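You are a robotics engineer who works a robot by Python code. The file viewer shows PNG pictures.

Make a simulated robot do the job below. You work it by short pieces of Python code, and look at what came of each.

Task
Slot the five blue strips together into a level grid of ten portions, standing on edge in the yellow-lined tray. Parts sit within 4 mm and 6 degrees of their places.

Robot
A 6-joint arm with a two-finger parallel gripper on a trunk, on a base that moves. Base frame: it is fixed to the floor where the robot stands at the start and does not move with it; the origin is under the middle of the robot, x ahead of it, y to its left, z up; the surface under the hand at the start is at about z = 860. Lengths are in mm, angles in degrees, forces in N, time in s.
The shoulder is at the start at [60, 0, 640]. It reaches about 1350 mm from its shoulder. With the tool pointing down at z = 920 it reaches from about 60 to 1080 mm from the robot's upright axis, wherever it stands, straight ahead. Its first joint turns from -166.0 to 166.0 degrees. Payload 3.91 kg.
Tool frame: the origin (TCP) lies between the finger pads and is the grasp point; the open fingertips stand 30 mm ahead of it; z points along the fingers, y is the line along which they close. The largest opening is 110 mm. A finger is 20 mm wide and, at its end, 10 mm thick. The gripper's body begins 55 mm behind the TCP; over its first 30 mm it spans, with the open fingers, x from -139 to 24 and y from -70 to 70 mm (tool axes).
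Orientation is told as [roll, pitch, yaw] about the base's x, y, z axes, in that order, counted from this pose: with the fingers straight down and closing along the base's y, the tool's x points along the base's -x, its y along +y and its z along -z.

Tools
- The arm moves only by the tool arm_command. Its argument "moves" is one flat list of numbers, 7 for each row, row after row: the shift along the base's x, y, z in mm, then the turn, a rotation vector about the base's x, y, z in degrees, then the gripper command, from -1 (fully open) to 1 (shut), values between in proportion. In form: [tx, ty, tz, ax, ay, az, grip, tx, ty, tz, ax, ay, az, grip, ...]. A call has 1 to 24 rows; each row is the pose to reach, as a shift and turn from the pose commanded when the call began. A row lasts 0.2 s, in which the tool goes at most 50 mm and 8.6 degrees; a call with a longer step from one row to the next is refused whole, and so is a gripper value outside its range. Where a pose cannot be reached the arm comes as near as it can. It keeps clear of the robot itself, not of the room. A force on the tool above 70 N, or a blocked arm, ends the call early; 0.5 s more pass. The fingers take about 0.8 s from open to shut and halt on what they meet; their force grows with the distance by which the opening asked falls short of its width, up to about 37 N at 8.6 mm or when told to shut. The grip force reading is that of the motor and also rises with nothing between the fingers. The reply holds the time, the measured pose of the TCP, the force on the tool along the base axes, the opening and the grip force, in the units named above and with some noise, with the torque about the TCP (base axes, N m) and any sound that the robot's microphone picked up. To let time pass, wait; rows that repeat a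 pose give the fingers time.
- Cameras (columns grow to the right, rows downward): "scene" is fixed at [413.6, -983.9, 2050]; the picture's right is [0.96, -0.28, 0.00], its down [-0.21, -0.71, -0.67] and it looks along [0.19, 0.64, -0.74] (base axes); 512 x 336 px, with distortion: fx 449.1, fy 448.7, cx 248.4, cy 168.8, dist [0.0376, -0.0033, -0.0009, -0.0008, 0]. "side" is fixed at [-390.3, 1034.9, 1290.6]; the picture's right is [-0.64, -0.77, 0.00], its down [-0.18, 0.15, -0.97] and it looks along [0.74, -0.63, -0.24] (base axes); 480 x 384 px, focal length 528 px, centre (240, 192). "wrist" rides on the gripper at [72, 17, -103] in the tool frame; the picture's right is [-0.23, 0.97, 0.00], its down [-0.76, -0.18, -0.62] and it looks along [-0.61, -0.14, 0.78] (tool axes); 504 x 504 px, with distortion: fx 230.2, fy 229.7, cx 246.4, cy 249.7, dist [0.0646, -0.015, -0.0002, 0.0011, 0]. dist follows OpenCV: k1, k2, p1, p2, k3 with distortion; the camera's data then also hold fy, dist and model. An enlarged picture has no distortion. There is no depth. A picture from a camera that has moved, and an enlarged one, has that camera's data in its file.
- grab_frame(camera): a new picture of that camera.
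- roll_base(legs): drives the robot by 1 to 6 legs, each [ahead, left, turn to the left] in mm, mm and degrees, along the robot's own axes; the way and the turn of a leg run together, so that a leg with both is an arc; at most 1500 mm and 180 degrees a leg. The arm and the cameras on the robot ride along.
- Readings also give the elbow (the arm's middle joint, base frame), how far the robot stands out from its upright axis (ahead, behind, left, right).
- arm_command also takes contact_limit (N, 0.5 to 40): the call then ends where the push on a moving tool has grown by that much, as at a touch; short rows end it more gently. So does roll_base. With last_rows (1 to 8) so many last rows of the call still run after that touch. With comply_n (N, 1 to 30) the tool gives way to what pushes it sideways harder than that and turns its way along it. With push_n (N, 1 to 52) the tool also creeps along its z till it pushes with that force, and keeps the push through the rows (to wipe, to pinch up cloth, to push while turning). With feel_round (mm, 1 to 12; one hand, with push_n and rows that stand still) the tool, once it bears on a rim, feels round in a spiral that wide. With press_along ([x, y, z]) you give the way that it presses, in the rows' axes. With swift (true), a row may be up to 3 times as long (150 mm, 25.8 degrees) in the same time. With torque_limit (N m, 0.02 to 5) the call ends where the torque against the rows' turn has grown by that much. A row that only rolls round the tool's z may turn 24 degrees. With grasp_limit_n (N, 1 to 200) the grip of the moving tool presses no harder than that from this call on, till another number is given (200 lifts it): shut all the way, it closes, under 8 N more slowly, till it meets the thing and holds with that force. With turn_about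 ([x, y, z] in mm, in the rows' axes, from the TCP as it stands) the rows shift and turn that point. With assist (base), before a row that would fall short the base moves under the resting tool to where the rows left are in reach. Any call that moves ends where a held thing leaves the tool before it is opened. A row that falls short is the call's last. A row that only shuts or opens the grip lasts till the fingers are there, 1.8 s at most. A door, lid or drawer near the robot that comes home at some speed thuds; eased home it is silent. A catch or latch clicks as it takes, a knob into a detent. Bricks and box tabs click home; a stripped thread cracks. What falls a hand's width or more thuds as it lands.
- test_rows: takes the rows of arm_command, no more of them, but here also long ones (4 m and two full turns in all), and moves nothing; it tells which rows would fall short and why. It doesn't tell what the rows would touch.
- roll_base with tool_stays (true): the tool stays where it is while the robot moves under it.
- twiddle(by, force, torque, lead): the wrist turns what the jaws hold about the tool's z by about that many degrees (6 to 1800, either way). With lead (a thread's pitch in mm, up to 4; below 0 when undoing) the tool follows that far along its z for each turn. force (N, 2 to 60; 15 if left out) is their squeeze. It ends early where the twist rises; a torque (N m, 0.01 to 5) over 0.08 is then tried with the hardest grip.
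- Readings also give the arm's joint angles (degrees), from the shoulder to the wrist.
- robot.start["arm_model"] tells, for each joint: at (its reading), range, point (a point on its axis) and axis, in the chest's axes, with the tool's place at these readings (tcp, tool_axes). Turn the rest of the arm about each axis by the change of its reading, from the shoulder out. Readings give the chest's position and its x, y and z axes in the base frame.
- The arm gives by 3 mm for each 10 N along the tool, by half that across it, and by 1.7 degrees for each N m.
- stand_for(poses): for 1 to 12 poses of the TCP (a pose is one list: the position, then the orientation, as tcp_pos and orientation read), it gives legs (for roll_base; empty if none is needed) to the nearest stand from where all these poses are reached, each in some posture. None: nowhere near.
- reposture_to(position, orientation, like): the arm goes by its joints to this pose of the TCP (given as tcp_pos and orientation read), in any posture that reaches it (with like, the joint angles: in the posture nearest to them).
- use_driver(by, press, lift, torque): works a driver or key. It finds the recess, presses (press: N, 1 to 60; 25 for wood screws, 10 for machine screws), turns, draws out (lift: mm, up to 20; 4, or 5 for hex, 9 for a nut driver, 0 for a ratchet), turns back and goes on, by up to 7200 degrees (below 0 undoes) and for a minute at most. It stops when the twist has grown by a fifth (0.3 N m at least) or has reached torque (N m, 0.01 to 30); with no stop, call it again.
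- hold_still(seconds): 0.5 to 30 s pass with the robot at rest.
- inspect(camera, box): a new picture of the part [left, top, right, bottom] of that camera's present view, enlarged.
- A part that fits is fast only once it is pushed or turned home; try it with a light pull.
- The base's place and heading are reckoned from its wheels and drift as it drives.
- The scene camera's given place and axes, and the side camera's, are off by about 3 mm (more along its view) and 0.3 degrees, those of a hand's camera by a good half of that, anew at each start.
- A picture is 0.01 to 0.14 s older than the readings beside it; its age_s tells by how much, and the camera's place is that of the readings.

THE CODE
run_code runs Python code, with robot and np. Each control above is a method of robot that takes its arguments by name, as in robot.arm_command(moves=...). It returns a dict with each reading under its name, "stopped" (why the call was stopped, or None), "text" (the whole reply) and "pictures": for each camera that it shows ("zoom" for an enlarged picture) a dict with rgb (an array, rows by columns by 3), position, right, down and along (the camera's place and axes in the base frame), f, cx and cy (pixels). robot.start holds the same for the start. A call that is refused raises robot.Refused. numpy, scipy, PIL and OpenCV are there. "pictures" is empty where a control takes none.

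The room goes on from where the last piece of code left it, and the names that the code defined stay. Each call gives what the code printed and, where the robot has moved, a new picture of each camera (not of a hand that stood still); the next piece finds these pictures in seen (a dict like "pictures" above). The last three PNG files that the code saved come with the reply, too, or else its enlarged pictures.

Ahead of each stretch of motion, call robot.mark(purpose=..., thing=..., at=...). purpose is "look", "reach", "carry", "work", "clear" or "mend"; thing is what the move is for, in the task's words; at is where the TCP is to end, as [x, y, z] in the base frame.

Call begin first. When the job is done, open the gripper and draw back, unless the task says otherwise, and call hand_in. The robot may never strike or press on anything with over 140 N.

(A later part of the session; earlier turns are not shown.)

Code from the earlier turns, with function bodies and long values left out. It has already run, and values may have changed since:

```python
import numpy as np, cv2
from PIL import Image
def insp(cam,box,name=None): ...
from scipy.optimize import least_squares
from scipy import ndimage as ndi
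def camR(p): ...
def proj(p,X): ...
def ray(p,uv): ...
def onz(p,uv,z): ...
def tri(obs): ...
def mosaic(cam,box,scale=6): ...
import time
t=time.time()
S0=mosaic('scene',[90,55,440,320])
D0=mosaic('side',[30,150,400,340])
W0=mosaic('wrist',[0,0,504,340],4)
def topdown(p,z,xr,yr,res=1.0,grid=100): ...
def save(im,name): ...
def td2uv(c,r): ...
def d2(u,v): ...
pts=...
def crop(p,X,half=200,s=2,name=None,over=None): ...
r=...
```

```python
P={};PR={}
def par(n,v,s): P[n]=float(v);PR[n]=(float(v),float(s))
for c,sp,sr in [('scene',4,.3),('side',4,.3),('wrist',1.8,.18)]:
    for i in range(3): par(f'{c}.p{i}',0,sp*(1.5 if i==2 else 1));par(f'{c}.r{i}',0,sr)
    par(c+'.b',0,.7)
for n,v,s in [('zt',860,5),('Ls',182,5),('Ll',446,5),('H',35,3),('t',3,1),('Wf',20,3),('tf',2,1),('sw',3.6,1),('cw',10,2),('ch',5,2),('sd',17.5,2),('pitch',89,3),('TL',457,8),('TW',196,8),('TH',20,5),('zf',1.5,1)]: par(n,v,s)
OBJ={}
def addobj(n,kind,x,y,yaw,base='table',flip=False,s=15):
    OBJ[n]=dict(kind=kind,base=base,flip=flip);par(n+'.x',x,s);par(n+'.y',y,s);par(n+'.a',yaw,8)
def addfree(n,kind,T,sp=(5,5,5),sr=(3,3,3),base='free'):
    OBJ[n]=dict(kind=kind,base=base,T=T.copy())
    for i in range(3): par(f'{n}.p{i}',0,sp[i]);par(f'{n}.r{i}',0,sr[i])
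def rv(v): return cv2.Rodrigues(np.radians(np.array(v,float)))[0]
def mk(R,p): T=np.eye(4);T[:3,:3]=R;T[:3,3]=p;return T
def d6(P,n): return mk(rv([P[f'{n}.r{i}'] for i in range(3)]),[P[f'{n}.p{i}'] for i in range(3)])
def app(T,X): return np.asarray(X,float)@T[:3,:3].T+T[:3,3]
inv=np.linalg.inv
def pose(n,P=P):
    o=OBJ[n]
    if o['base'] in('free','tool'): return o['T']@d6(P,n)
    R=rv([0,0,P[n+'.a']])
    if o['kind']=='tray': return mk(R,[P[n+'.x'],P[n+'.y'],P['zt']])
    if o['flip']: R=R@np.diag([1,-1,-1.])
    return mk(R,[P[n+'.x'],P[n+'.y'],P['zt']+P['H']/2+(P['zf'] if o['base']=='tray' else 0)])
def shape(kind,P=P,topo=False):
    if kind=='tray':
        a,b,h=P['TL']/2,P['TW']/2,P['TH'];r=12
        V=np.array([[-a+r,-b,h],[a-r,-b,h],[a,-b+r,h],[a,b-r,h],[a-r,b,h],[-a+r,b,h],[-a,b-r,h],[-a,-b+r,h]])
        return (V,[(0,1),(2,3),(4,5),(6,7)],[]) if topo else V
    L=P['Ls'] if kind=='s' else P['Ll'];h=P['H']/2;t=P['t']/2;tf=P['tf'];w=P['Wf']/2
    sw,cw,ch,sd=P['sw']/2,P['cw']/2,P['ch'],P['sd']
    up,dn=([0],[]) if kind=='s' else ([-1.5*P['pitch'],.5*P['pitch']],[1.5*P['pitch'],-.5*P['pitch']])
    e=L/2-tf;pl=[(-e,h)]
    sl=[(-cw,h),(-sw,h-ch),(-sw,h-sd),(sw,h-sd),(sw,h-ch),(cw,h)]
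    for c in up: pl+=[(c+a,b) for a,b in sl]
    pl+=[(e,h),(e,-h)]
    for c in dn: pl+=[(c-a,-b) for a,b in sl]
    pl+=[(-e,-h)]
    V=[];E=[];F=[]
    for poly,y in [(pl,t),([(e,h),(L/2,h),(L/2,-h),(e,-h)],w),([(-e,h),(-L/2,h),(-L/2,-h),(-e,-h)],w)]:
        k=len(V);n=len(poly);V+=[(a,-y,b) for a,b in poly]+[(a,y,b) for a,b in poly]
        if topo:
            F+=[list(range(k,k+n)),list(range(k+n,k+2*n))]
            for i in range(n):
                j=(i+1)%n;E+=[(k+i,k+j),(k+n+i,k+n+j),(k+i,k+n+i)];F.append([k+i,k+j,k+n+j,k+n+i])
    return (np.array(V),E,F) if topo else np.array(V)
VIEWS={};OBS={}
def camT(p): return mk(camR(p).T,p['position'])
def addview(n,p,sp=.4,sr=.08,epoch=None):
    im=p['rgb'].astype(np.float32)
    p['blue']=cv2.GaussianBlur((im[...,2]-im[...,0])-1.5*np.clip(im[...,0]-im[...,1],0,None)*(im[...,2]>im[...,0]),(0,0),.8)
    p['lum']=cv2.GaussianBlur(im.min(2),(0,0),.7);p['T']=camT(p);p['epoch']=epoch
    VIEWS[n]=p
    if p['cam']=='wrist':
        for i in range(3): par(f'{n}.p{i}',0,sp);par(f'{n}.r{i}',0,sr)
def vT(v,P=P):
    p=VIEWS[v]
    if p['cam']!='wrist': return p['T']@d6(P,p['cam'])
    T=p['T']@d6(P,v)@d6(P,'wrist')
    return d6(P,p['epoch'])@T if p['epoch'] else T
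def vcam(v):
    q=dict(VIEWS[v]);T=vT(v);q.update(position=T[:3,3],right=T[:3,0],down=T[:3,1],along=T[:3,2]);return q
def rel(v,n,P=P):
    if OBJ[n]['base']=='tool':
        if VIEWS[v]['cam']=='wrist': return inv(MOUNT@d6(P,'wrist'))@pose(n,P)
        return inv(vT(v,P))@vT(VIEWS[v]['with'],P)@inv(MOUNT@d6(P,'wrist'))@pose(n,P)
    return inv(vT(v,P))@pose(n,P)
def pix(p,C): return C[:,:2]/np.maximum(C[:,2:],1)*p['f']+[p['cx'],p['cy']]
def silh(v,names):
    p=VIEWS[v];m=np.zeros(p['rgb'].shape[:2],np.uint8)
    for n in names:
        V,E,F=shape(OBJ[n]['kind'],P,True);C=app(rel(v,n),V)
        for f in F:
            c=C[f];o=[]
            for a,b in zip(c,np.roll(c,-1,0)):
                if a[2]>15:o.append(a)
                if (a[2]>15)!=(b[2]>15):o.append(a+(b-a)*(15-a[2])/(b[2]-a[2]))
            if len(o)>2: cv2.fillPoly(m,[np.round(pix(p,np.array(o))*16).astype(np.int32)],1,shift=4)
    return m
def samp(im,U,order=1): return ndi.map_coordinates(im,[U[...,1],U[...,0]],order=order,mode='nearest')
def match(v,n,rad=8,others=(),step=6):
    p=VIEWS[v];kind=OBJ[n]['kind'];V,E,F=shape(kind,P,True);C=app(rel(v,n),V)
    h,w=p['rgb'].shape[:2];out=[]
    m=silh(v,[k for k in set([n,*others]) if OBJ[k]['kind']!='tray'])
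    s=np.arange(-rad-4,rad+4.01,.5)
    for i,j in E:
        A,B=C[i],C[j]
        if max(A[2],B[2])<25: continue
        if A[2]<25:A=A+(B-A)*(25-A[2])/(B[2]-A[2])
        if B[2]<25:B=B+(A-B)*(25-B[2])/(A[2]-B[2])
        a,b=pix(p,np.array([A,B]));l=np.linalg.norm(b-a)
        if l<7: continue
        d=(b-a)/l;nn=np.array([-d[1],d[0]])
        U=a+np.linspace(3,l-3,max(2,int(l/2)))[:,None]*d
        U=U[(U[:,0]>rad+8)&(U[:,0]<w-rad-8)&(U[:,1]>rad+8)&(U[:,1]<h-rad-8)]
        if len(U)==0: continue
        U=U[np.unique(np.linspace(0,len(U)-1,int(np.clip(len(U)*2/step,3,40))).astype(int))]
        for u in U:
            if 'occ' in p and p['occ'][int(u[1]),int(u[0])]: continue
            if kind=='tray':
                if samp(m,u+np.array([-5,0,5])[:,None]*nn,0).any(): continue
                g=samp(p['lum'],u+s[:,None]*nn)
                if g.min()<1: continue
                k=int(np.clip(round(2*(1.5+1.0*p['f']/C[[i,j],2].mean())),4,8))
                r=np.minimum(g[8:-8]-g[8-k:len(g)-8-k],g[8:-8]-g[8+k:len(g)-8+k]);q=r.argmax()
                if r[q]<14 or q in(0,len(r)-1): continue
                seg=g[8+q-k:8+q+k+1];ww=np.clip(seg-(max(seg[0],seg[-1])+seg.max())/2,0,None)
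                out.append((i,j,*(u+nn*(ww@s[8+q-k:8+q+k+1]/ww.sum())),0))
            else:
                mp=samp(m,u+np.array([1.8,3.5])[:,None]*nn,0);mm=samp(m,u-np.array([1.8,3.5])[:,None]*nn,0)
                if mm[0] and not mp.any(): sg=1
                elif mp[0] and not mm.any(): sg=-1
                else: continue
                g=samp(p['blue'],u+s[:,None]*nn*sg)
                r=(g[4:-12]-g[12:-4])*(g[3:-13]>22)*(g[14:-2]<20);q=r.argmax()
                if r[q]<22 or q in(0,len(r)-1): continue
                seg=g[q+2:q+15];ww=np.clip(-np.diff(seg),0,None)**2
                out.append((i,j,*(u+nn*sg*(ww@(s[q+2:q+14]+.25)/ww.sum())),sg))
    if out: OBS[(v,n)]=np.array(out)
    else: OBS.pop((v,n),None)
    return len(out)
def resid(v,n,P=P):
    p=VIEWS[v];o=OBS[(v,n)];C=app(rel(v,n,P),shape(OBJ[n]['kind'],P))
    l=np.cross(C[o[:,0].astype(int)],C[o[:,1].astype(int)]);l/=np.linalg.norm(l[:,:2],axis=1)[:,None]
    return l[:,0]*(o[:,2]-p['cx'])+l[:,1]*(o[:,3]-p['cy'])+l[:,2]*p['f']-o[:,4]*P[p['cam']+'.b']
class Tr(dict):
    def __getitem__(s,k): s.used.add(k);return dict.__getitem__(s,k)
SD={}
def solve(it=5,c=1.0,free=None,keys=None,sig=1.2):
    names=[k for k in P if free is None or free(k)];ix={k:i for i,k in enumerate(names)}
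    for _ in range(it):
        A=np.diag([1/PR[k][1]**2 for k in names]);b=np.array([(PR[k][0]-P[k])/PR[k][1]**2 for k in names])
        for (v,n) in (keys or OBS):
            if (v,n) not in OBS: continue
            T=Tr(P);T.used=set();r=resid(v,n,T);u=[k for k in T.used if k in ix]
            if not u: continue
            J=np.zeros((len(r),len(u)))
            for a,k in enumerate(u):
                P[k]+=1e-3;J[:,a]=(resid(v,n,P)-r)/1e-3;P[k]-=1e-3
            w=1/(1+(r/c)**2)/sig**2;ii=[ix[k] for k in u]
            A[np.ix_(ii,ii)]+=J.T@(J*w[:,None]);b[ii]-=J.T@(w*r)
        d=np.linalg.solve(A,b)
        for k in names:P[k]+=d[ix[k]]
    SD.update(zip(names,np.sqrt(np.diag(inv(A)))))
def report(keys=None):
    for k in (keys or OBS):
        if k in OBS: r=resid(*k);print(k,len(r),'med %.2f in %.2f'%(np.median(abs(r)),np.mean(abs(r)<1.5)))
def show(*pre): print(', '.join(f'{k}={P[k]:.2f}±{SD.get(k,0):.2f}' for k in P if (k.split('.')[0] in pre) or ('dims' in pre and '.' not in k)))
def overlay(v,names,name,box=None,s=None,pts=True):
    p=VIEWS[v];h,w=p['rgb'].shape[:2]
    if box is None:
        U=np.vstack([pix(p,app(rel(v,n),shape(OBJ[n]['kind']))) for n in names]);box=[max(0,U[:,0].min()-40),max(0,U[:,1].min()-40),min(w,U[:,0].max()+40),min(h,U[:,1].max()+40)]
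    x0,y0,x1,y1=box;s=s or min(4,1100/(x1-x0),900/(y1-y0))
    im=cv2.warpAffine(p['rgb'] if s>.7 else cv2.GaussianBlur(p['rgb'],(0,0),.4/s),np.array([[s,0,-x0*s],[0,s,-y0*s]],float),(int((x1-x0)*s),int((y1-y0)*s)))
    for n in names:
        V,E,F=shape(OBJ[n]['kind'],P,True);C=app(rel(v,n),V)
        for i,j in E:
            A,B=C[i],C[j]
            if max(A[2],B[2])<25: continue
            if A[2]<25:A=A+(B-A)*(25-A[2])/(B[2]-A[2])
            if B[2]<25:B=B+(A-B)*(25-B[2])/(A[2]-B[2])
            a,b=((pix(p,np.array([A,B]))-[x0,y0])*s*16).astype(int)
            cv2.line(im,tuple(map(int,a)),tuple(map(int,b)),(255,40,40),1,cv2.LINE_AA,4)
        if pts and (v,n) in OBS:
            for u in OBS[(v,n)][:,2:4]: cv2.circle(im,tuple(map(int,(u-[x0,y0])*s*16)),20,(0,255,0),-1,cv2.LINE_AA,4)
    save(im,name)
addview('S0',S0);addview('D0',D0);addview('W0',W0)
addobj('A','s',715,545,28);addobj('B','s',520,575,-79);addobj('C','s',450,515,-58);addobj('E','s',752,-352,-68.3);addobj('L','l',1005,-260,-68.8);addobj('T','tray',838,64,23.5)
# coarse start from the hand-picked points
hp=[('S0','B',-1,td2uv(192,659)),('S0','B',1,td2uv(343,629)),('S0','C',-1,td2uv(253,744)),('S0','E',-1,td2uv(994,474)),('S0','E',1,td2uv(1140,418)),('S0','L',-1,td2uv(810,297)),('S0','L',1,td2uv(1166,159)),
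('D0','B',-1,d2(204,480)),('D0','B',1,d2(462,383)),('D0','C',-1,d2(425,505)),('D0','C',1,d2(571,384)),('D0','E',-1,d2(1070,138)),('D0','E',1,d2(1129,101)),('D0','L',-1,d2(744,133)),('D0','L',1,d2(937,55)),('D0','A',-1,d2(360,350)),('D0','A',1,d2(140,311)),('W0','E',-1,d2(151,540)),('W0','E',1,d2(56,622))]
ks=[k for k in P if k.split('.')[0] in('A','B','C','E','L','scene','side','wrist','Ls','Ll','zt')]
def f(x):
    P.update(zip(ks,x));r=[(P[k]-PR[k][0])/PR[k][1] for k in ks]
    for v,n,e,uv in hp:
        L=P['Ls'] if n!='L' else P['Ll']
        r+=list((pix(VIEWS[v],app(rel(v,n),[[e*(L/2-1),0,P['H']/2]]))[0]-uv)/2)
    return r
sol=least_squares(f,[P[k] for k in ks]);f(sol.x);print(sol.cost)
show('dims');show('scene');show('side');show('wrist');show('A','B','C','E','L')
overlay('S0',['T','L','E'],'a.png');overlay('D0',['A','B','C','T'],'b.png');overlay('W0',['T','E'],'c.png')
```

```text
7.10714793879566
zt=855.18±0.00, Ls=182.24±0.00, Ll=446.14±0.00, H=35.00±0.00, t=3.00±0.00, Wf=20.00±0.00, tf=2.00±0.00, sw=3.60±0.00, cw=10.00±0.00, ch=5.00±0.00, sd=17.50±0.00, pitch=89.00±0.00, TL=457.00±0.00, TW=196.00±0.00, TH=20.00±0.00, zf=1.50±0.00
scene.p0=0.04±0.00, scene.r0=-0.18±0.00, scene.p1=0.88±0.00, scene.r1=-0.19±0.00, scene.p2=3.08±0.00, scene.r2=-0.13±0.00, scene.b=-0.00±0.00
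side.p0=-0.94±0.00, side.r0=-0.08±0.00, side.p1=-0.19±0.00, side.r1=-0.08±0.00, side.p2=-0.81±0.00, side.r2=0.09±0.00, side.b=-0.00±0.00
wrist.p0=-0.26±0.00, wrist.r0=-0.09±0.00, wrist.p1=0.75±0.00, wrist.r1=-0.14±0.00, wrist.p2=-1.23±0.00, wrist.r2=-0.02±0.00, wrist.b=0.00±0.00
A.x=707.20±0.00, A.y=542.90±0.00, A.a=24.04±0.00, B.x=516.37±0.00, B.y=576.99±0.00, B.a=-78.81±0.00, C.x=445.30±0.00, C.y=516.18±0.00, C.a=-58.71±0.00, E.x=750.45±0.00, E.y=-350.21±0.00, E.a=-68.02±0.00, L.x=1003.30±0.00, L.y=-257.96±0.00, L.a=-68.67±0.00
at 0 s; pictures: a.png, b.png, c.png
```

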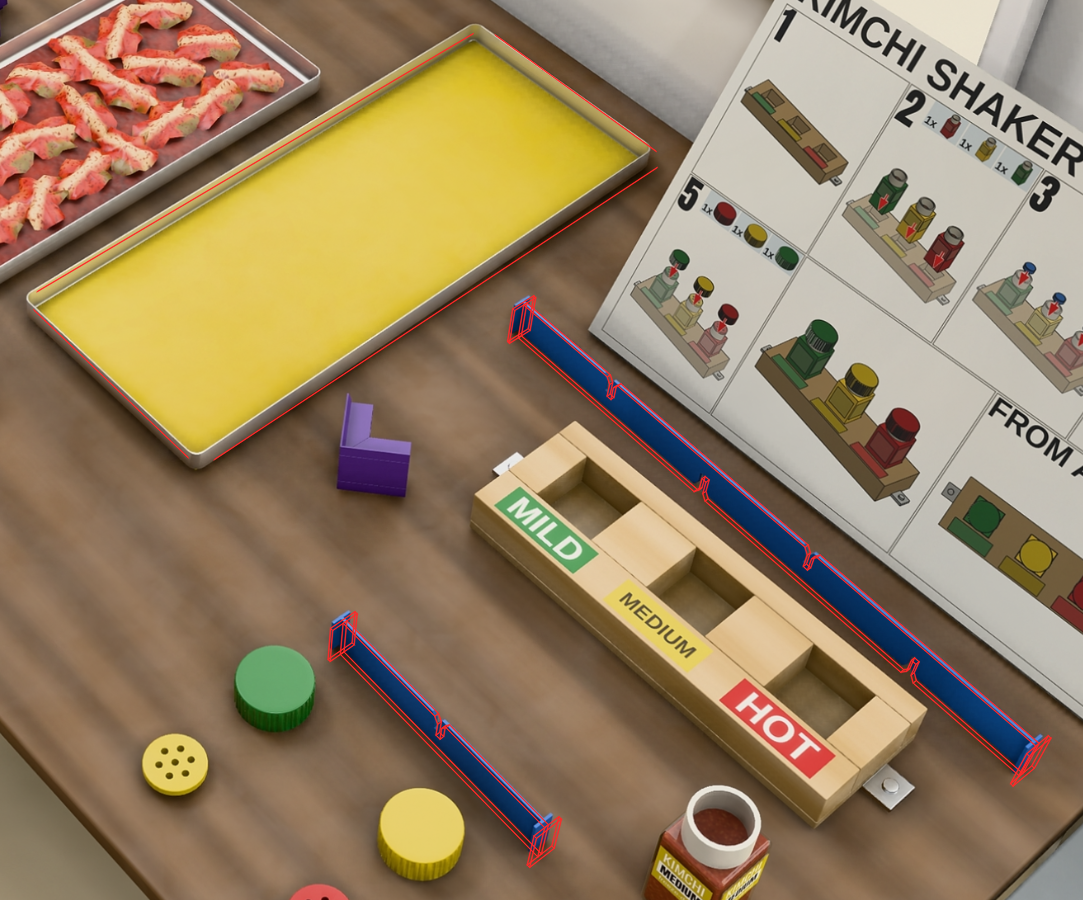

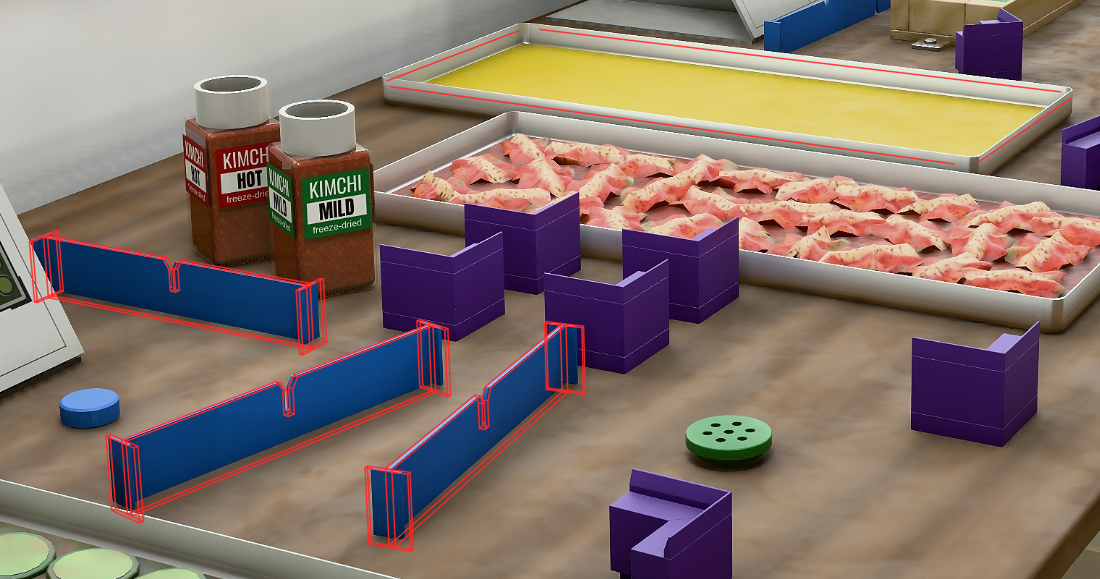

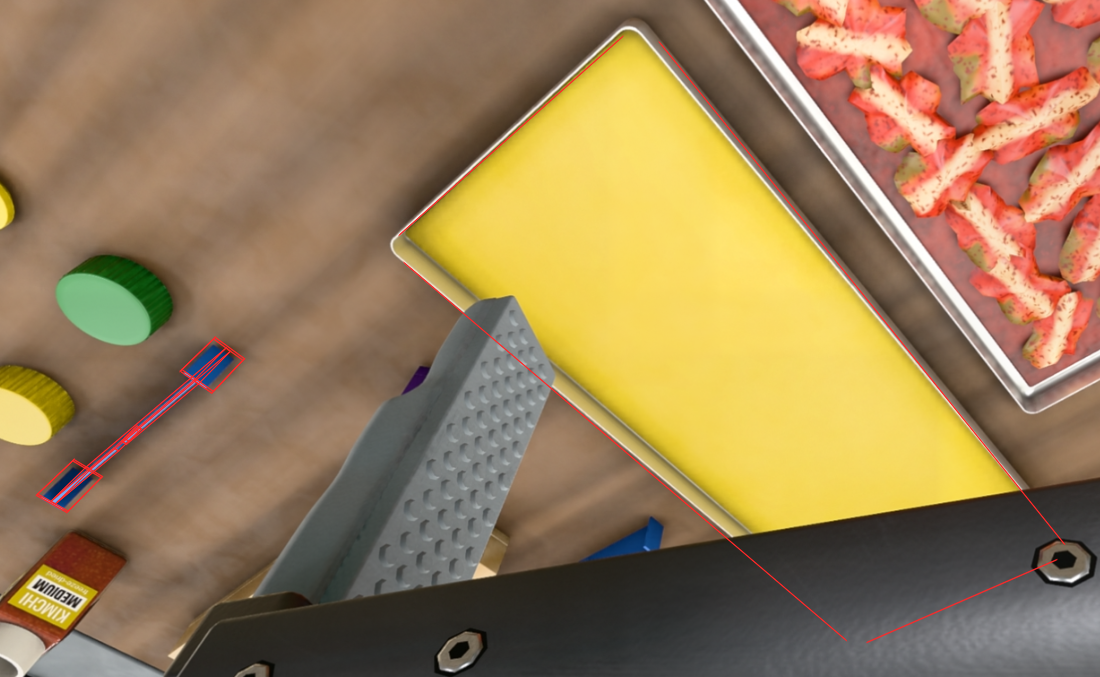

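```python
par('H',30,3);par('Wf',16,3);par('sd',15,2);par('t',2.5,1);par('tf',1.6,1);P['zt']=860
pairs=[('S0',n) for n in 'ABCELT']+[('D0',n) for n in 'ABCELT']+[('W0',n) for n in 'ET']
for rad,c in [(12,4),(8,2),(5,1),(4,1),(3,.8)]:
    for v,n in pairs: match(v,n,rad)
    solve(3,c)
report();show('dims');show('scene');show('side');show('wrist');show('W0');show(*'ABCELT')
overlay('S0',['T','L','E'],'a.png');overlay('D0',['A','B','C'],'b.png');overlay('D0',['T','E','L'],'c.png')
```

```text
('S0', 'A') 80 med 0.48 in 0.88
('S0', 'B') 150 med 0.29 in 1.00
('S0', 'C') 150 med 0.29 in 1.00
('S0', 'E') 239 med 0.26 in 1.00
('S0', 'L') 516 med 0.10 in 1.00
('S0', 'T') 158 med 0.14 in 1.00
('D0', 'A') 254 med 0.09 in 0.98
('D0', 'B') 328 med 0.20 in 1.00
('D0', 'C') 266 med 0.57 in 0.95
('D0', 'E') 123 med 0.14 in 1.00
('D0', 'L') 197 med 0.30 in 0.98
('D0', 'T') 97 med 0.51 in 0.91
('W0', 'E') 198 med 0.29 in 0.93
('W0', 'T') 99 med 0.11 in 1.00
zt=858.40±2.18, Ls=179.74±0.52, Ll=444.67±1.26, H=30.11±0.16, t=0.01±0.04, Wf=13.21±0.16, tf=0.02±0.08, sw=3.37±0.23, cw=8.51±0.57, ch=4.24±0.51, sd=15.13±0.26, pitch=89.98±0.28, TL=453.12±1.29, TW=188.79±0.55, TH=19.41±0.14, zf=1.50±1.00
scene.p0=1.27±2.69, scene.r0=-0.38±0.05, scene.p1=-1.25±2.21, scene.r1=-0.25±0.08, scene.p2=-4.48±4.16, scene.r2=-0.08±0.08, scene.b=1.58±0.08
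side.p0=0.30±2.67, side.r0=-0.11±0.02, side.p1=2.23±2.02, side.r1=-0.06±0.10, side.p2=3.26±3.87, side.r2=-0.08±0.03, side.b=1.13±0.14
wrist.p0=0.26±1.55, wrist.r0=-0.02±0.11, wrist.p1=0.31±1.54, wrist.r1=-0.16±0.11, wrist.p2=-0.15±2.03, wrist.r2=0.12±0.10, wrist.b=1.28±0.12
W0.p0=0.01±0.40, W0.r0=-0.00±0.08, W0.p1=0.02±0.40, W0.r1=-0.03±0.07, W0.p2=-0.00±0.40, W0.r2=0.02±0.07
A.x=700.39±2.13, A.y=544.32±2.06, A.a=23.91±0.13, B.x=512.60±2.03, B.y=577.20±2.04, B.a=-78.92±0.11, C.x=442.03±1.98, C.y=515.94±1.93, C.a=-58.81±0.11, E.x=749.07±2.12, E.y=-349.97±2.20, E.a=-67.81±0.11, L.x=1002.79±2.45, L.y=-259.00±2.25, L.a=-68.61±0.10, T.x=832.96±2.09, T.y=65.76±1.81, T.a=24.16±0.11
at 0 s; pictures: a.png, b.png, c.png
```

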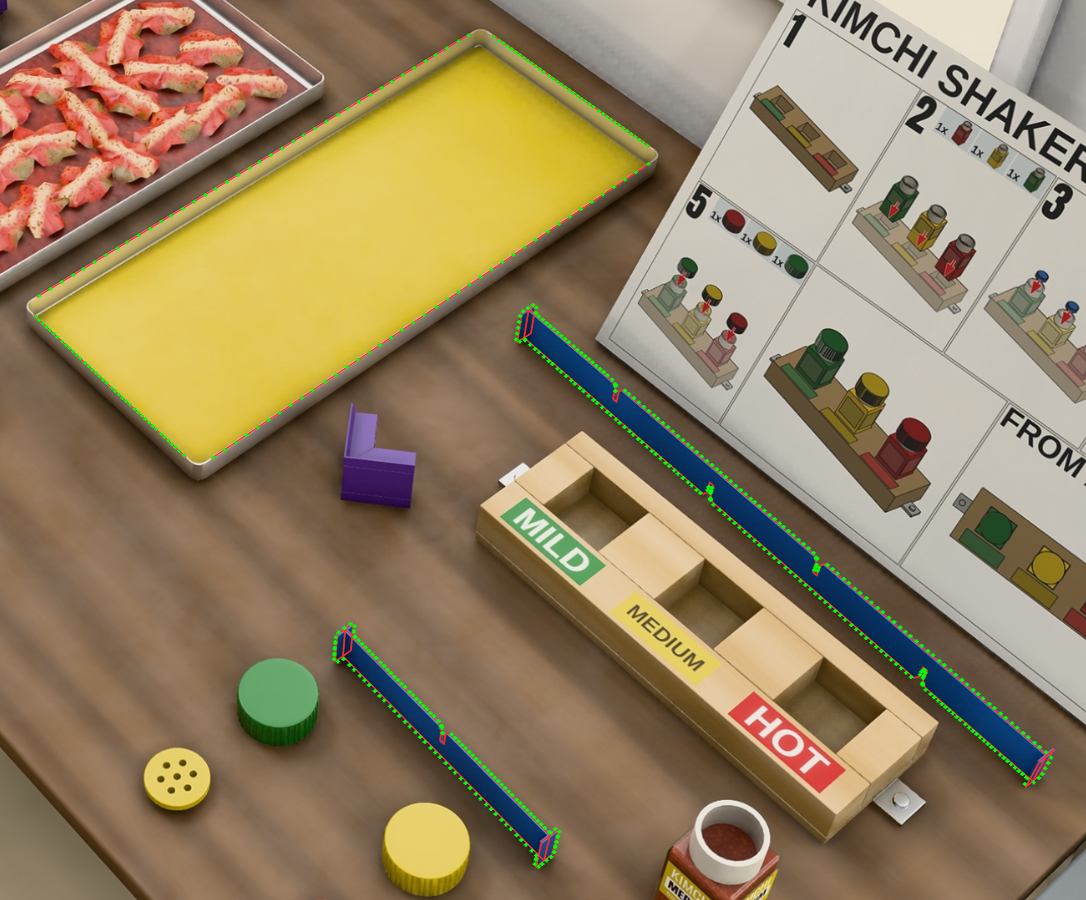

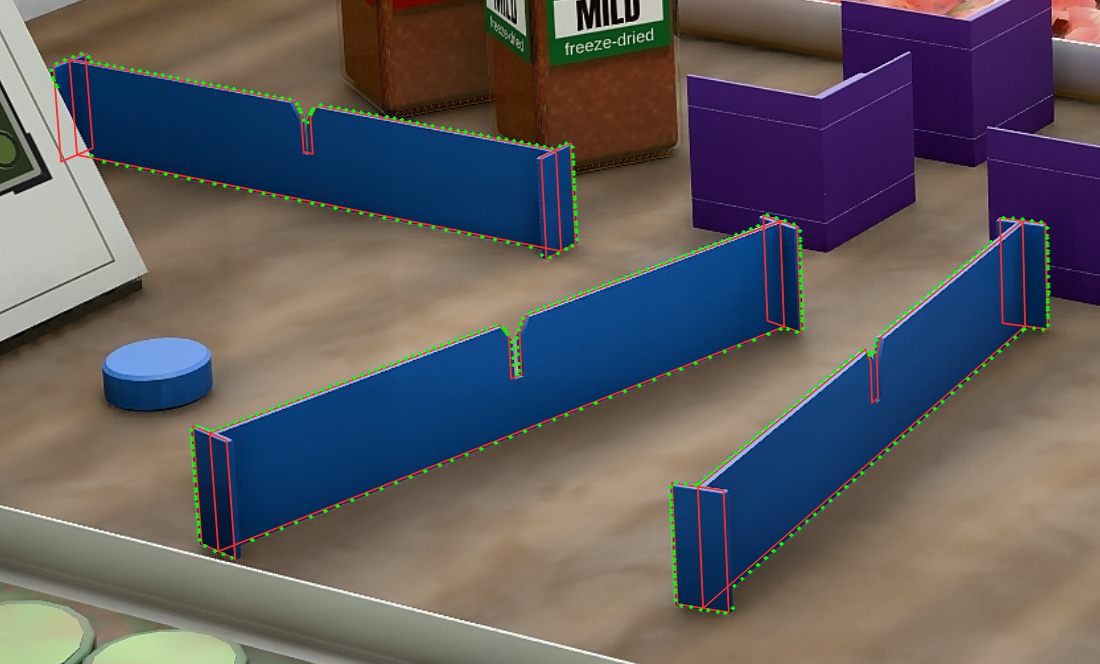

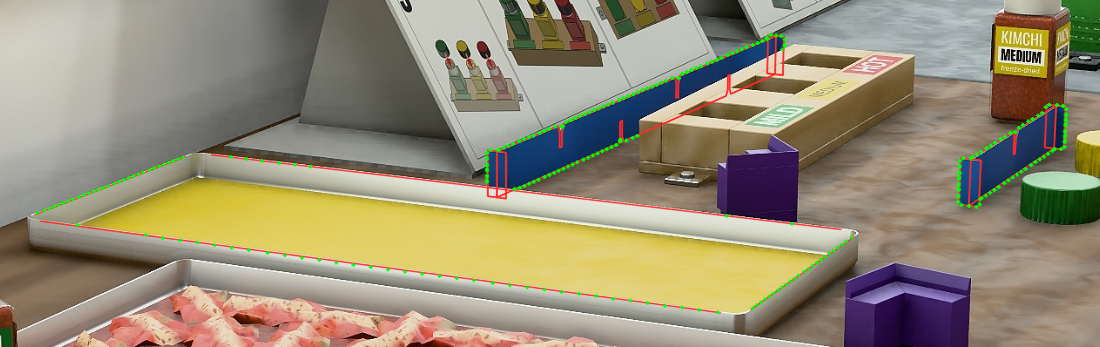

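```python
def polys(v,names):
    p=VIEWS[v];out=[]
    for n in names:
        V,E,F=shape(OBJ[n]['kind'],P,True);C=app(rel(v,n),V)
        for f in F:
            c=C[f];o=[]
            for a,b in zip(c,np.roll(c,-1,0)):
                if a[2]>15:o.append(a)
                if (a[2]>15)!=(b[2]>15):o.append(a+(b-a)*(15-a[2])/(b[2]-a[2]))
            if len(o)>2: out.append(pix(p,np.array(o)))
    return out
def inside(pl,U):
    r=np.zeros(len(U),bool);x=U[:,0:1];y=U[:,1:2]
    for q in pl:
        a=q;b=np.roll(q,-1,0);dy=b[:,1]-a[:,1];dy=np.where(dy==0,1e-12,dy)
        r|=((((a[:,1]>y)!=(b[:,1]>y))&(x<a[:,0]+(y-a[:,1])*(b[:,0]-a[:,0])/dy)).sum(1)%2==1)
    return r
def match(v,n,rad=8,others=(),step=6):
    p=VIEWS[v];kind=OBJ[n]['kind'];V,E,F=shape(kind,P,True);C=app(rel(v,n),V)
    h,w=p['rgb'].shape[:2];out=[]
    pl=polys(v,[k for k in set([n,*others]) if OBJ[k]['kind']!='tray'])
    s=np.arange(-rad-4,rad+4.01,.5)
    for i,j in E:
        A,B=C[i],C[j]
        if max(A[2],B[2])<25: continue
        if A[2]<25:A=A+(B-A)*(25-A[2])/(B[2]-A[2])
        if B[2]<25:B=B+(A-B)*(25-B[2])/(A[2]-B[2])
        a,b=pix(p,np.array([A,B]));l=np.linalg.norm(b-a)
        if l<7: continue
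        d=(b-a)/l;nn=np.array([-d[1],d[0]])
        U=a+np.linspace(3,l-3,max(2,int(l/2)))[:,None]*d
        U=U[(U[:,0]>rad+8)&(U[:,0]<w-rad-8)&(U[:,1]>rad+8)&(U[:,1]<h-rad-8)]
        if 'occ' in p: U=U[p['occ'][U[:,1].astype(int),U[:,0].astype(int)]==0]
        if len(U)==0: continue
        if kind=='tray':
            ok=~(inside(pl,U)|inside(pl,U+6*nn)|inside(pl,U-6*nn));SG=np.zeros(len(U))
        else:
            ip,im_=inside(pl,U+.03*nn),inside(pl,U-.03*nn);SG=np.where(im_,1,-1)
            ok=(ip!=im_)&~inside(pl,U+2*SG[:,None]*nn)&~inside(pl,U+4*SG[:,None]*nn)
        U,SG=U[ok],SG[ok]
        if len(U)==0: continue
        ii=np.unique(np.linspace(0,len(U)-1,int(np.clip(len(U)*2/step,3,40))).astype(int))
        for u,sg in zip(U[ii],SG[ii]):
            if kind=='tray':
                g=samp(p['lum'],u+s[:,None]*nn)
                if samp(p['rgb'][...,0],u+s[:,None]*nn).min()<1: continue
                k=int(np.clip(round(2*(1.5+1.0*p['f']/C[[i,j],2].mean())),4,8))
                r=np.minimum(g[8:-8]-g[8-k:len(g)-8-k],g[8:-8]-g[8+k:len(g)-8+k]);q=r.argmax()
                if r[q]<14 or q in(0,len(r)-1): continue
                seg=g[8+q-k:8+q+k+1];ww=np.clip(seg-(max(seg[0],seg[-1])+seg.max())/2,0,None)
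                out.append((i,j,*(u+nn*(ww@s[8+q-k:8+q+k+1]/ww.sum())),0))
            else:
                g=samp(p['blue'],u+s[:,None]*nn*sg)
                r=(g[4:-12]-g[12:-4])*(g[3:-13]>22)*(g[14:-2]<20);q=r.argmax()
                if r[q]<22 or q in(0,len(r)-1): continue
                seg=g[q+2:q+15];ww=np.clip(-np.diff(seg),0,None)**2
                out.append((i,j,*(u+nn*sg*(ww@(s[q+2:q+14]+.25)/ww.sum())),sg))
    if out: OBS[(v,n)]=np.array(out)
    else: OBS.pop((v,n),None)
    return len(out)
par('t',2,1);par('tf',1.6,1)
for c in ['scene','side','wrist']: par(c+'.b',0,.3)
for rad,c in [(5,2),(4,1),(3,.8),(3,.6)]:
    for v,n in pairs: match(v,n,rad)
    solve(3,c)
report();show('dims');show('scene');show('side');show('wrist');show('W0');show(*'ABCELT')
overlay('D0',['B'],'b.png');overlay('S0',['A','B','C'],'a.png')
```

```text
('S0', 'A') 41 med 0.12 in 0.90
('S0', 'B') 77 med 0.10 in 1.00
('S0', 'C') 81 med 0.05 in 1.00
('S0', 'E') 127 med 0.06 in 1.00
('S0', 'L') 258 med 0.07 in 1.00
('S0', 'T') 158 med 0.09 in 1.00
('D0', 'A') 132 med 0.11 in 0.98
('D0', 'B') 170 med 0.09 in 1.00
('D0', 'C') 140 med 0.08 in 1.00
('D0', 'E') 69 med 0.15 in 1.00
('D0', 'L') 98 med 0.10 in 0.99
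('D0', 'T') 93 med 0.32 in 0.91
('W0', 'E') 95 med 0.46 in 1.00
('W0', 'T') 99 med 0.11 in 1.00
zt=858.13±2.20, Ls=181.10±0.54, Ll=446.07±1.28, H=30.04±0.17, t=2.05±0.14, Wf=13.82±0.19, tf=1.72±0.17, sw=3.26±0.28, cw=8.99±0.69, ch=4.68±0.62, sd=15.00±2.00, pitch=89.87±0.29, TL=453.28±1.30, TW=188.56±0.55, TH=19.34±0.16, zf=1.50±1.00
scene.p0=-0.49±2.74, scene.r0=-0.37±0.05, scene.p1=-0.83±2.29, scene.r1=-0.18±0.08, scene.p2=-3.44±4.19, scene.r2=-0.11±0.08, scene.b=0.08±0.12
side.p0=1.42±2.69, side.r0=-0.17±0.02, side.p1=0.80±2.06, side.r1=-0.11±0.10, side.p2=1.82±3.89, side.r2=-0.11±0.03, side.b=-0.01±0.17
wrist.p0=0.40±1.55, wrist.r0=0.04±0.12, wrist.p1=0.60±1.55, wrist.r1=-0.17±0.11, wrist.p2=0.79±2.04, wrist.r2=0.09±0.11, wrist.b=-0.13±0.17
W0.p0=0.02±0.40, W0.r0=0.01±0.08, W0.p1=0.03±0.40, W0.r1=-0.03±0.07, W0.p2=0.02±0.40, W0.r2=0.02±0.07
A.x=701.02±2.16, A.y=544.59±2.07, A.a=24.01±0.14, B.x=513.12±2.05, B.y=576.94±2.05, B.a=-78.78±0.12, C.x=442.42±2.00, C.y=515.57±1.95, C.a=-58.64±0.11, E.x=749.11±2.14, E.y=-349.68±2.21, E.a=-67.82±0.11, L.x=1002.95±2.48, L.y=-258.52±2.26, L.a=-68.60±0.10, T.x=833.24±2.12, T.y=65.97±1.82, T.a=24.19±0.11
at 0 s; pictures: b.png, a.png
```

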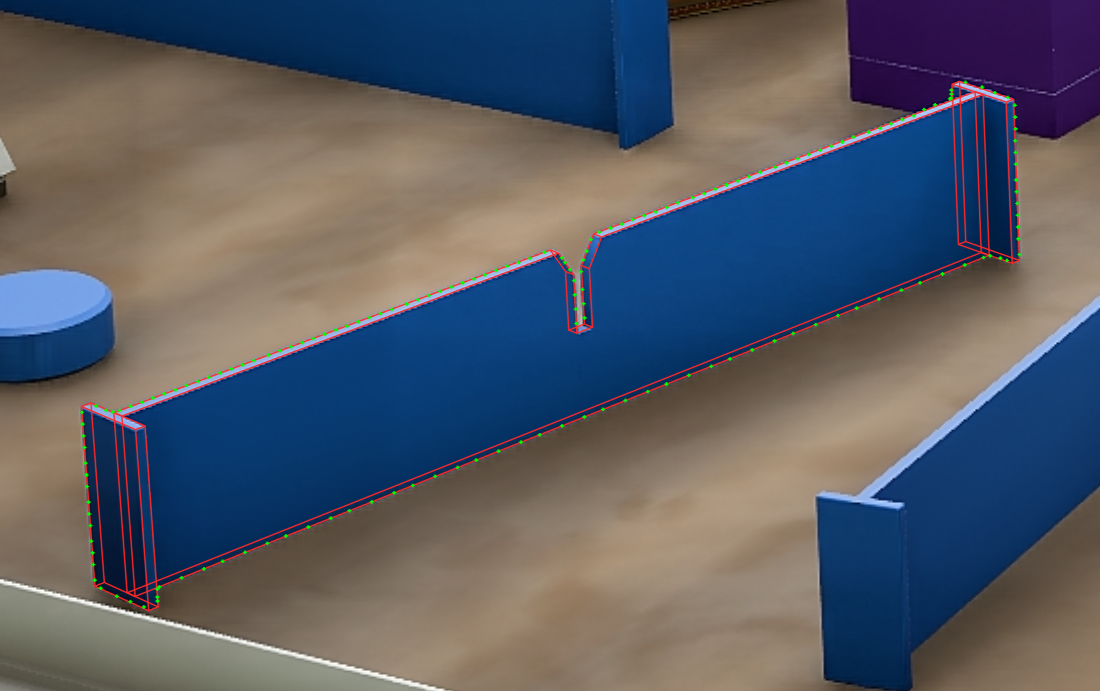

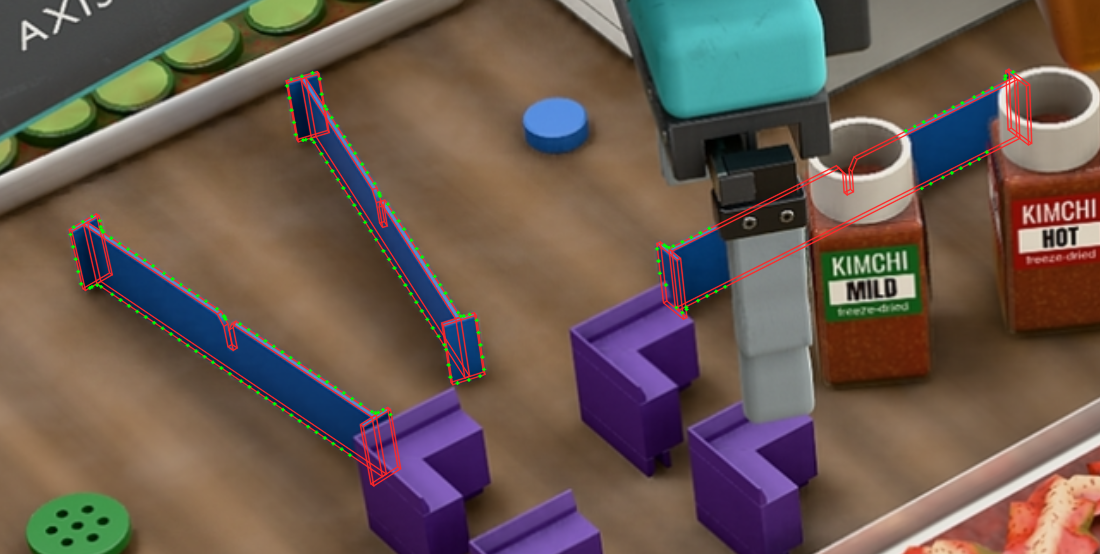

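```python
SF=mosaic('scene',[0,0,512,336],3);DF=mosaic('side',[0,0,480,384],3)
addview('SF',SF);addview('DF',DF)
save(SF['rgb'],'a.png');save(DF['rgb'],'b.png')
```

```text
at 0 s; pictures: a.png, b.png
```

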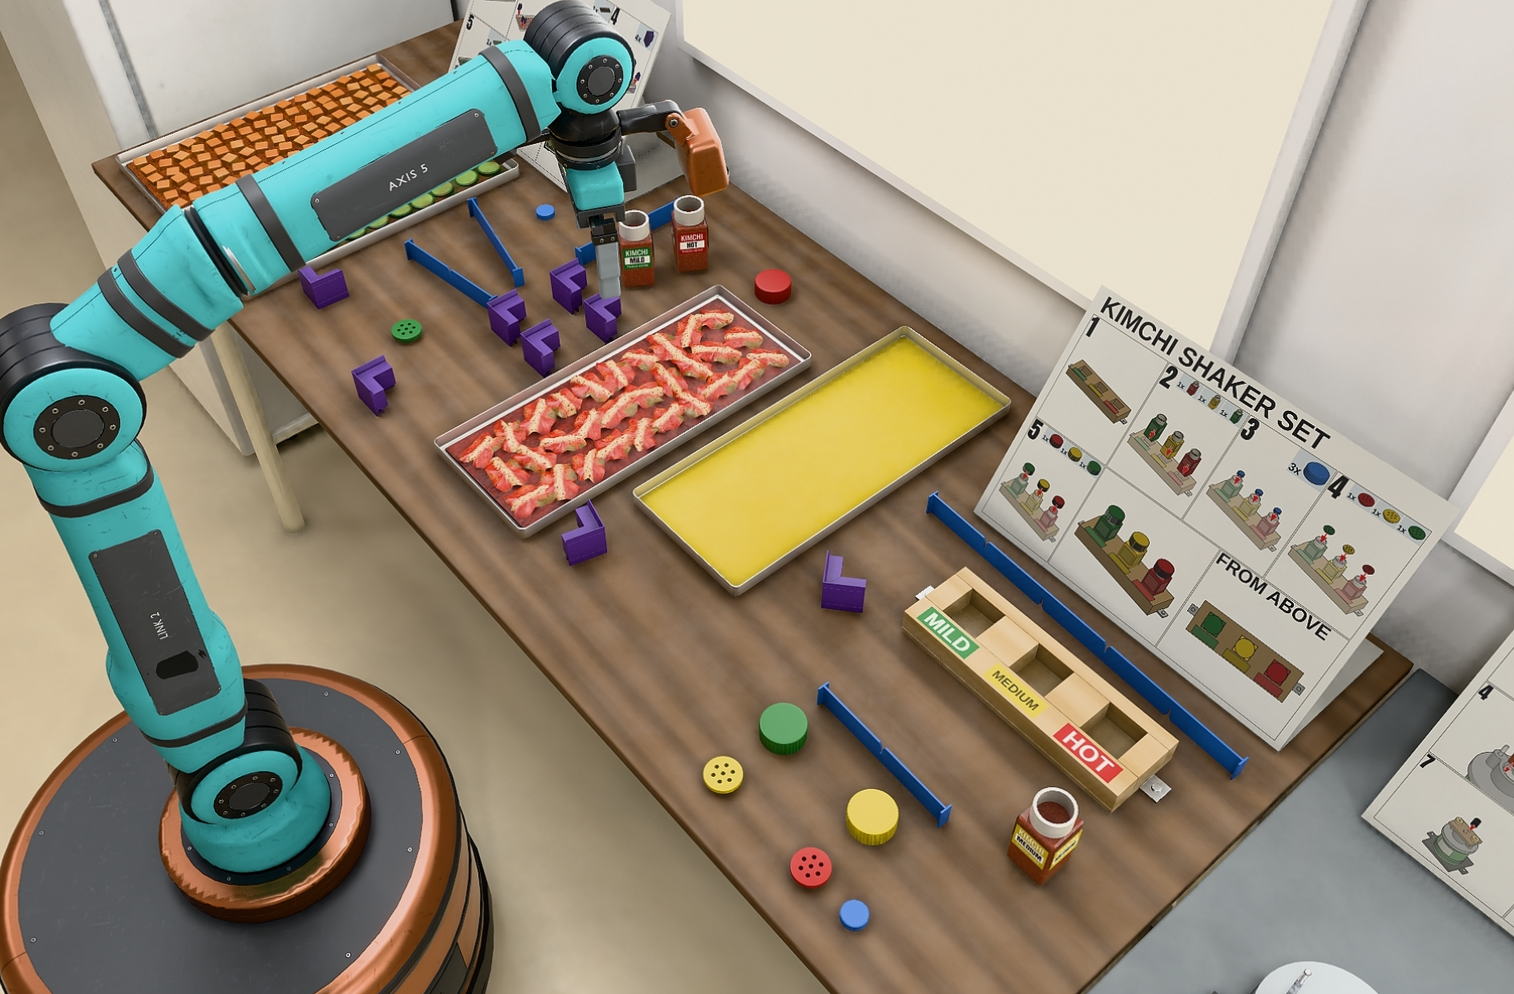

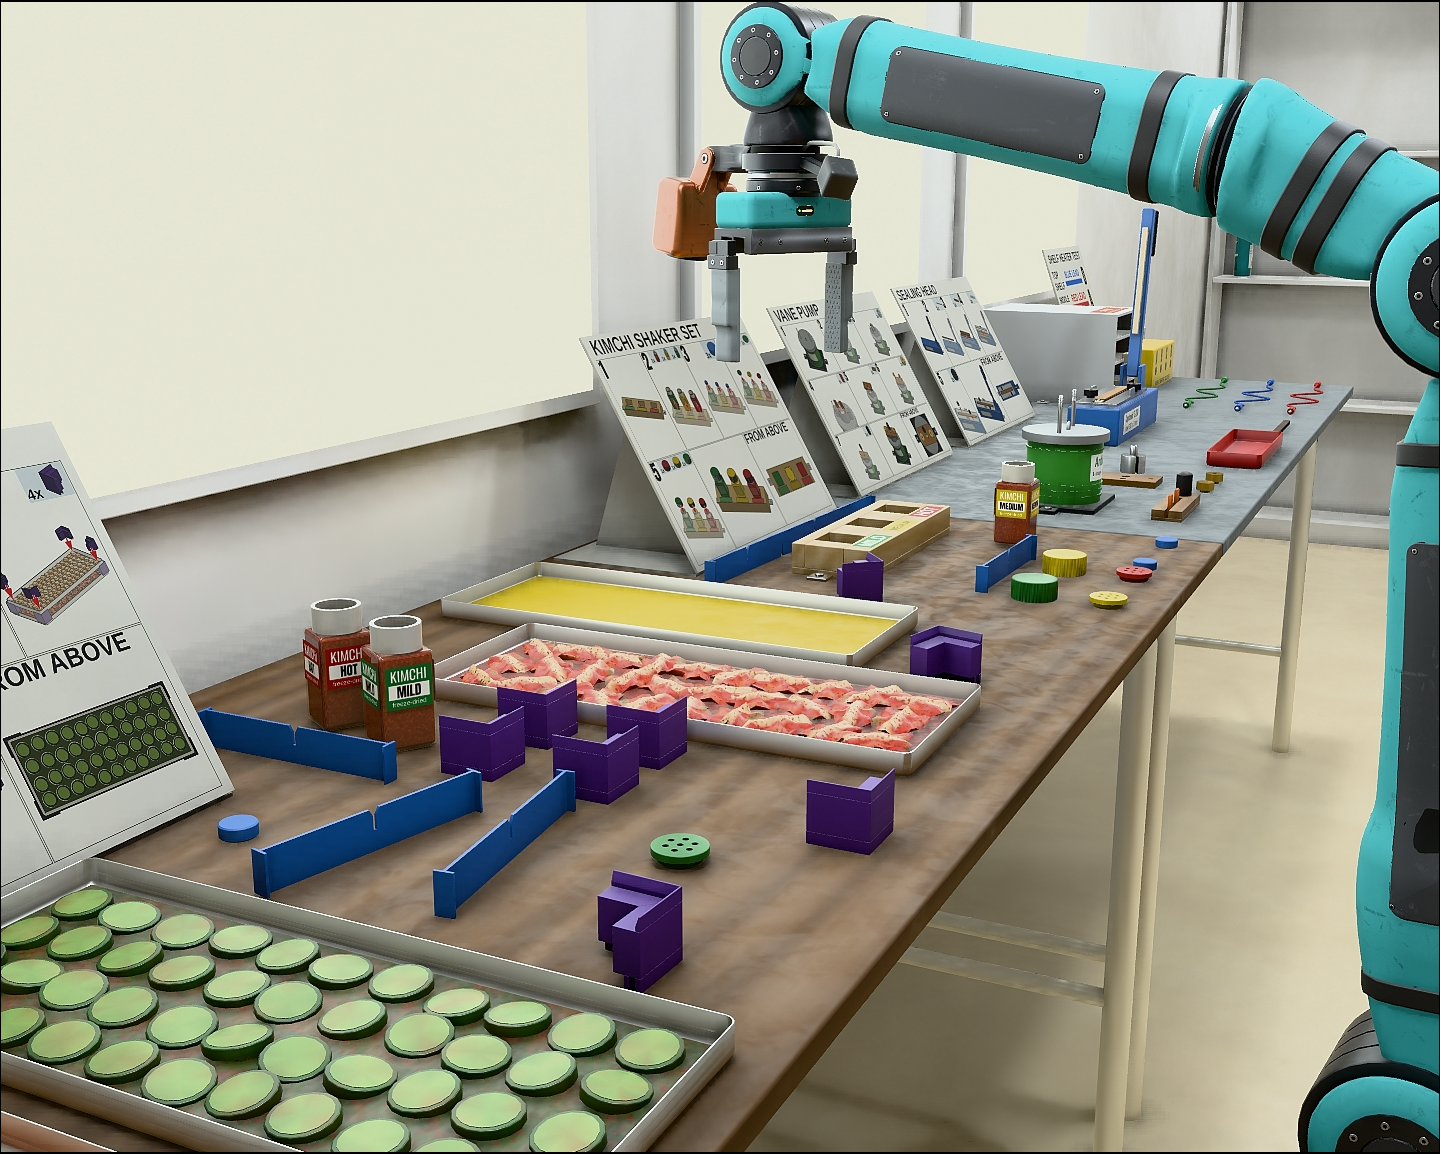

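```python
sf,df=vcam('SF'),vcam('DF');zt=P['zt']
def T2(a,b): return tri([(sf,a),(df,b)])
for k,a,b in [('Rb_tl',(1102,287),(580,337)),('Rb_bl',(975,512),(697,571)),('Lb_tr',(671,13),(51,422)),('hot',(689,203),(336,604)),('mild',(635,218),(395,621)),('med',(1056,806),(1018,463)),('greencap',(783,722),(1034,579)),('yelcap',(873,812),(1065,553)),('j5',(578,55),(778,55))]:
    print(k,*T2(a,b))
for k,a in [('Rb_br',(1277,748)),('Rb_back',(1382,650)),('tb_br',(1412,663)),('tb_b2',(740,190)),('tf1',(92,164)),('tf2',(830,990)),('tr',(1085,990)),('Lb_back',(690,175)),('rack1',(903,632)),('rack2',(1113,811))]: print(k,onz(sf,a,zt))
print('Rb_tr',onz(sf,(1460,508),T2((1102,287),(580,337))[0][2]))
print('Lb_br',onz(df,(233,793),zt+5),onz(df,(0,890),zt+5),'Lb_tl',onz(df,(0,431),T2((671,13),(51,422))[0][2]))
print('cuc',onz(df,(92,858),zt+19),onz(df,(735,1018),zt+19))
print('rack top',T2((903,613),(866,552)),T2((965,567),(792,542)),T2((1179,742),(880,500)))
for k,a,b in [('p1',(325,282),(640,892)),('p2',(374,372),(851,786)),('p3',(507,305),(596,738)),('p4',(540,336),(647,708)),('p5',(568,274),(482,720)),('p6',(602,305),(537,690)),('p7',(584,522),(946,637)),('p8',(843,572),(861,563))]: print(k,*T2(a,b))
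# hand, in the tool frame
T0=mk(np.diag([-1,1,-1.]),robot.start['tcp_pos'])
print('mount',inv(T0)@camT(robot.start['pictures']['wrist']))
HS=mosaic('scene',[175,10,260,110]);HD=mosaic('side',[210,0,290,128]);addview('HS',HS);addview('HD',HD)
hs=crop(vcam('HS'),[620,148,1280],(260,300),1.6,'a.png');hd=crop(vcam('HD'),[610,148,1280],(240,330),1.6,'b.png')
```

```text
Rb_tl [1104.47  -11.51 1122.16] [1.24, 1.24]
Rb_bl [968.98 -72.25 864.13] [0.82, 0.82]
Lb_tr [ 801.97  670.77 1123.08] [0.74, 0.74]
hot [769.58 471.13 958.79] [0.74, 0.74]
mild [692.24 459.49 958.71] [0.66, 0.66]
med [ 856.5  -491.68  958.49] [0.29, 0.29]
greencap [ 663.64 -291.84  878.99] [0.17, 0.17]
yelcap [ 716.59 -412.86  880.4 ] [0.25, 0.25]
j5 [ 589.97  151.29 1389.38] [1.94, 1.94]
Rb_br [1141.47 -448.72  858.13]
Rb_back [1314.65 -372.94  858.13]
tb_br [1335.55 -396.56  858.13]
tb_b2 [883.94 616.07 858.13]
tf1 [-42.79 954.63 858.13]
tf2 [ 624.55 -557.56  858.13]
tr [ 843.73 -621.08  858.13]
Lb_back [822.33 673.35 858.13]
rack1 [ 828.05 -206.97  858.13]
rack2 [ 948.89 -466.78  858.13]
Rb_tr [1276.21 -390.41 1122.16]
Lb_br [659.58 612.93 863.13] [596.6  791.6  863.13] Lb_tl [ 774.96  713.5  1123.08]
cuc [576.23 740.7  877.13] [165.32 557.19 877.13]
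rack top (array([ 827.62, -203.02,  891.27]), [2.47, 2.47]) (array([ 912.84, -166.74,  894.32]), [0.65, 0.65]) (array([1031.38, -430.7 ,  892.62]), [0.56, 0.56])
p1 [279.88 527.9  894.79] [3.11, 3.11]
p2 [321.44 322.97 898.54] [1.34, 1.34]
p3 [503.32 402.29 900.3 ] [0.38, 0.38]
p4 [533.98 331.67 899.75] [0.21, 0.21]
p5 [592.85 443.53 899.45] [0.38, 0.38]
p6 [624.37 371.54 899.02] [1.59, 1.59]
p7 [522.14   6.89 900.46] [1.15, 1.15]
p8 [ 778.43 -141.51  899.28] [1.43, 1.43]
mount [[  -0.23   -0.76   -0.61   72.2 ]
 [   0.97   -0.18   -0.14   15.  ]
 [   0.     -0.62    0.78 -103.2 ]
 [   0.      0.      0.      1.  ]]
at 0 s; pictures: a.png, b.png
```

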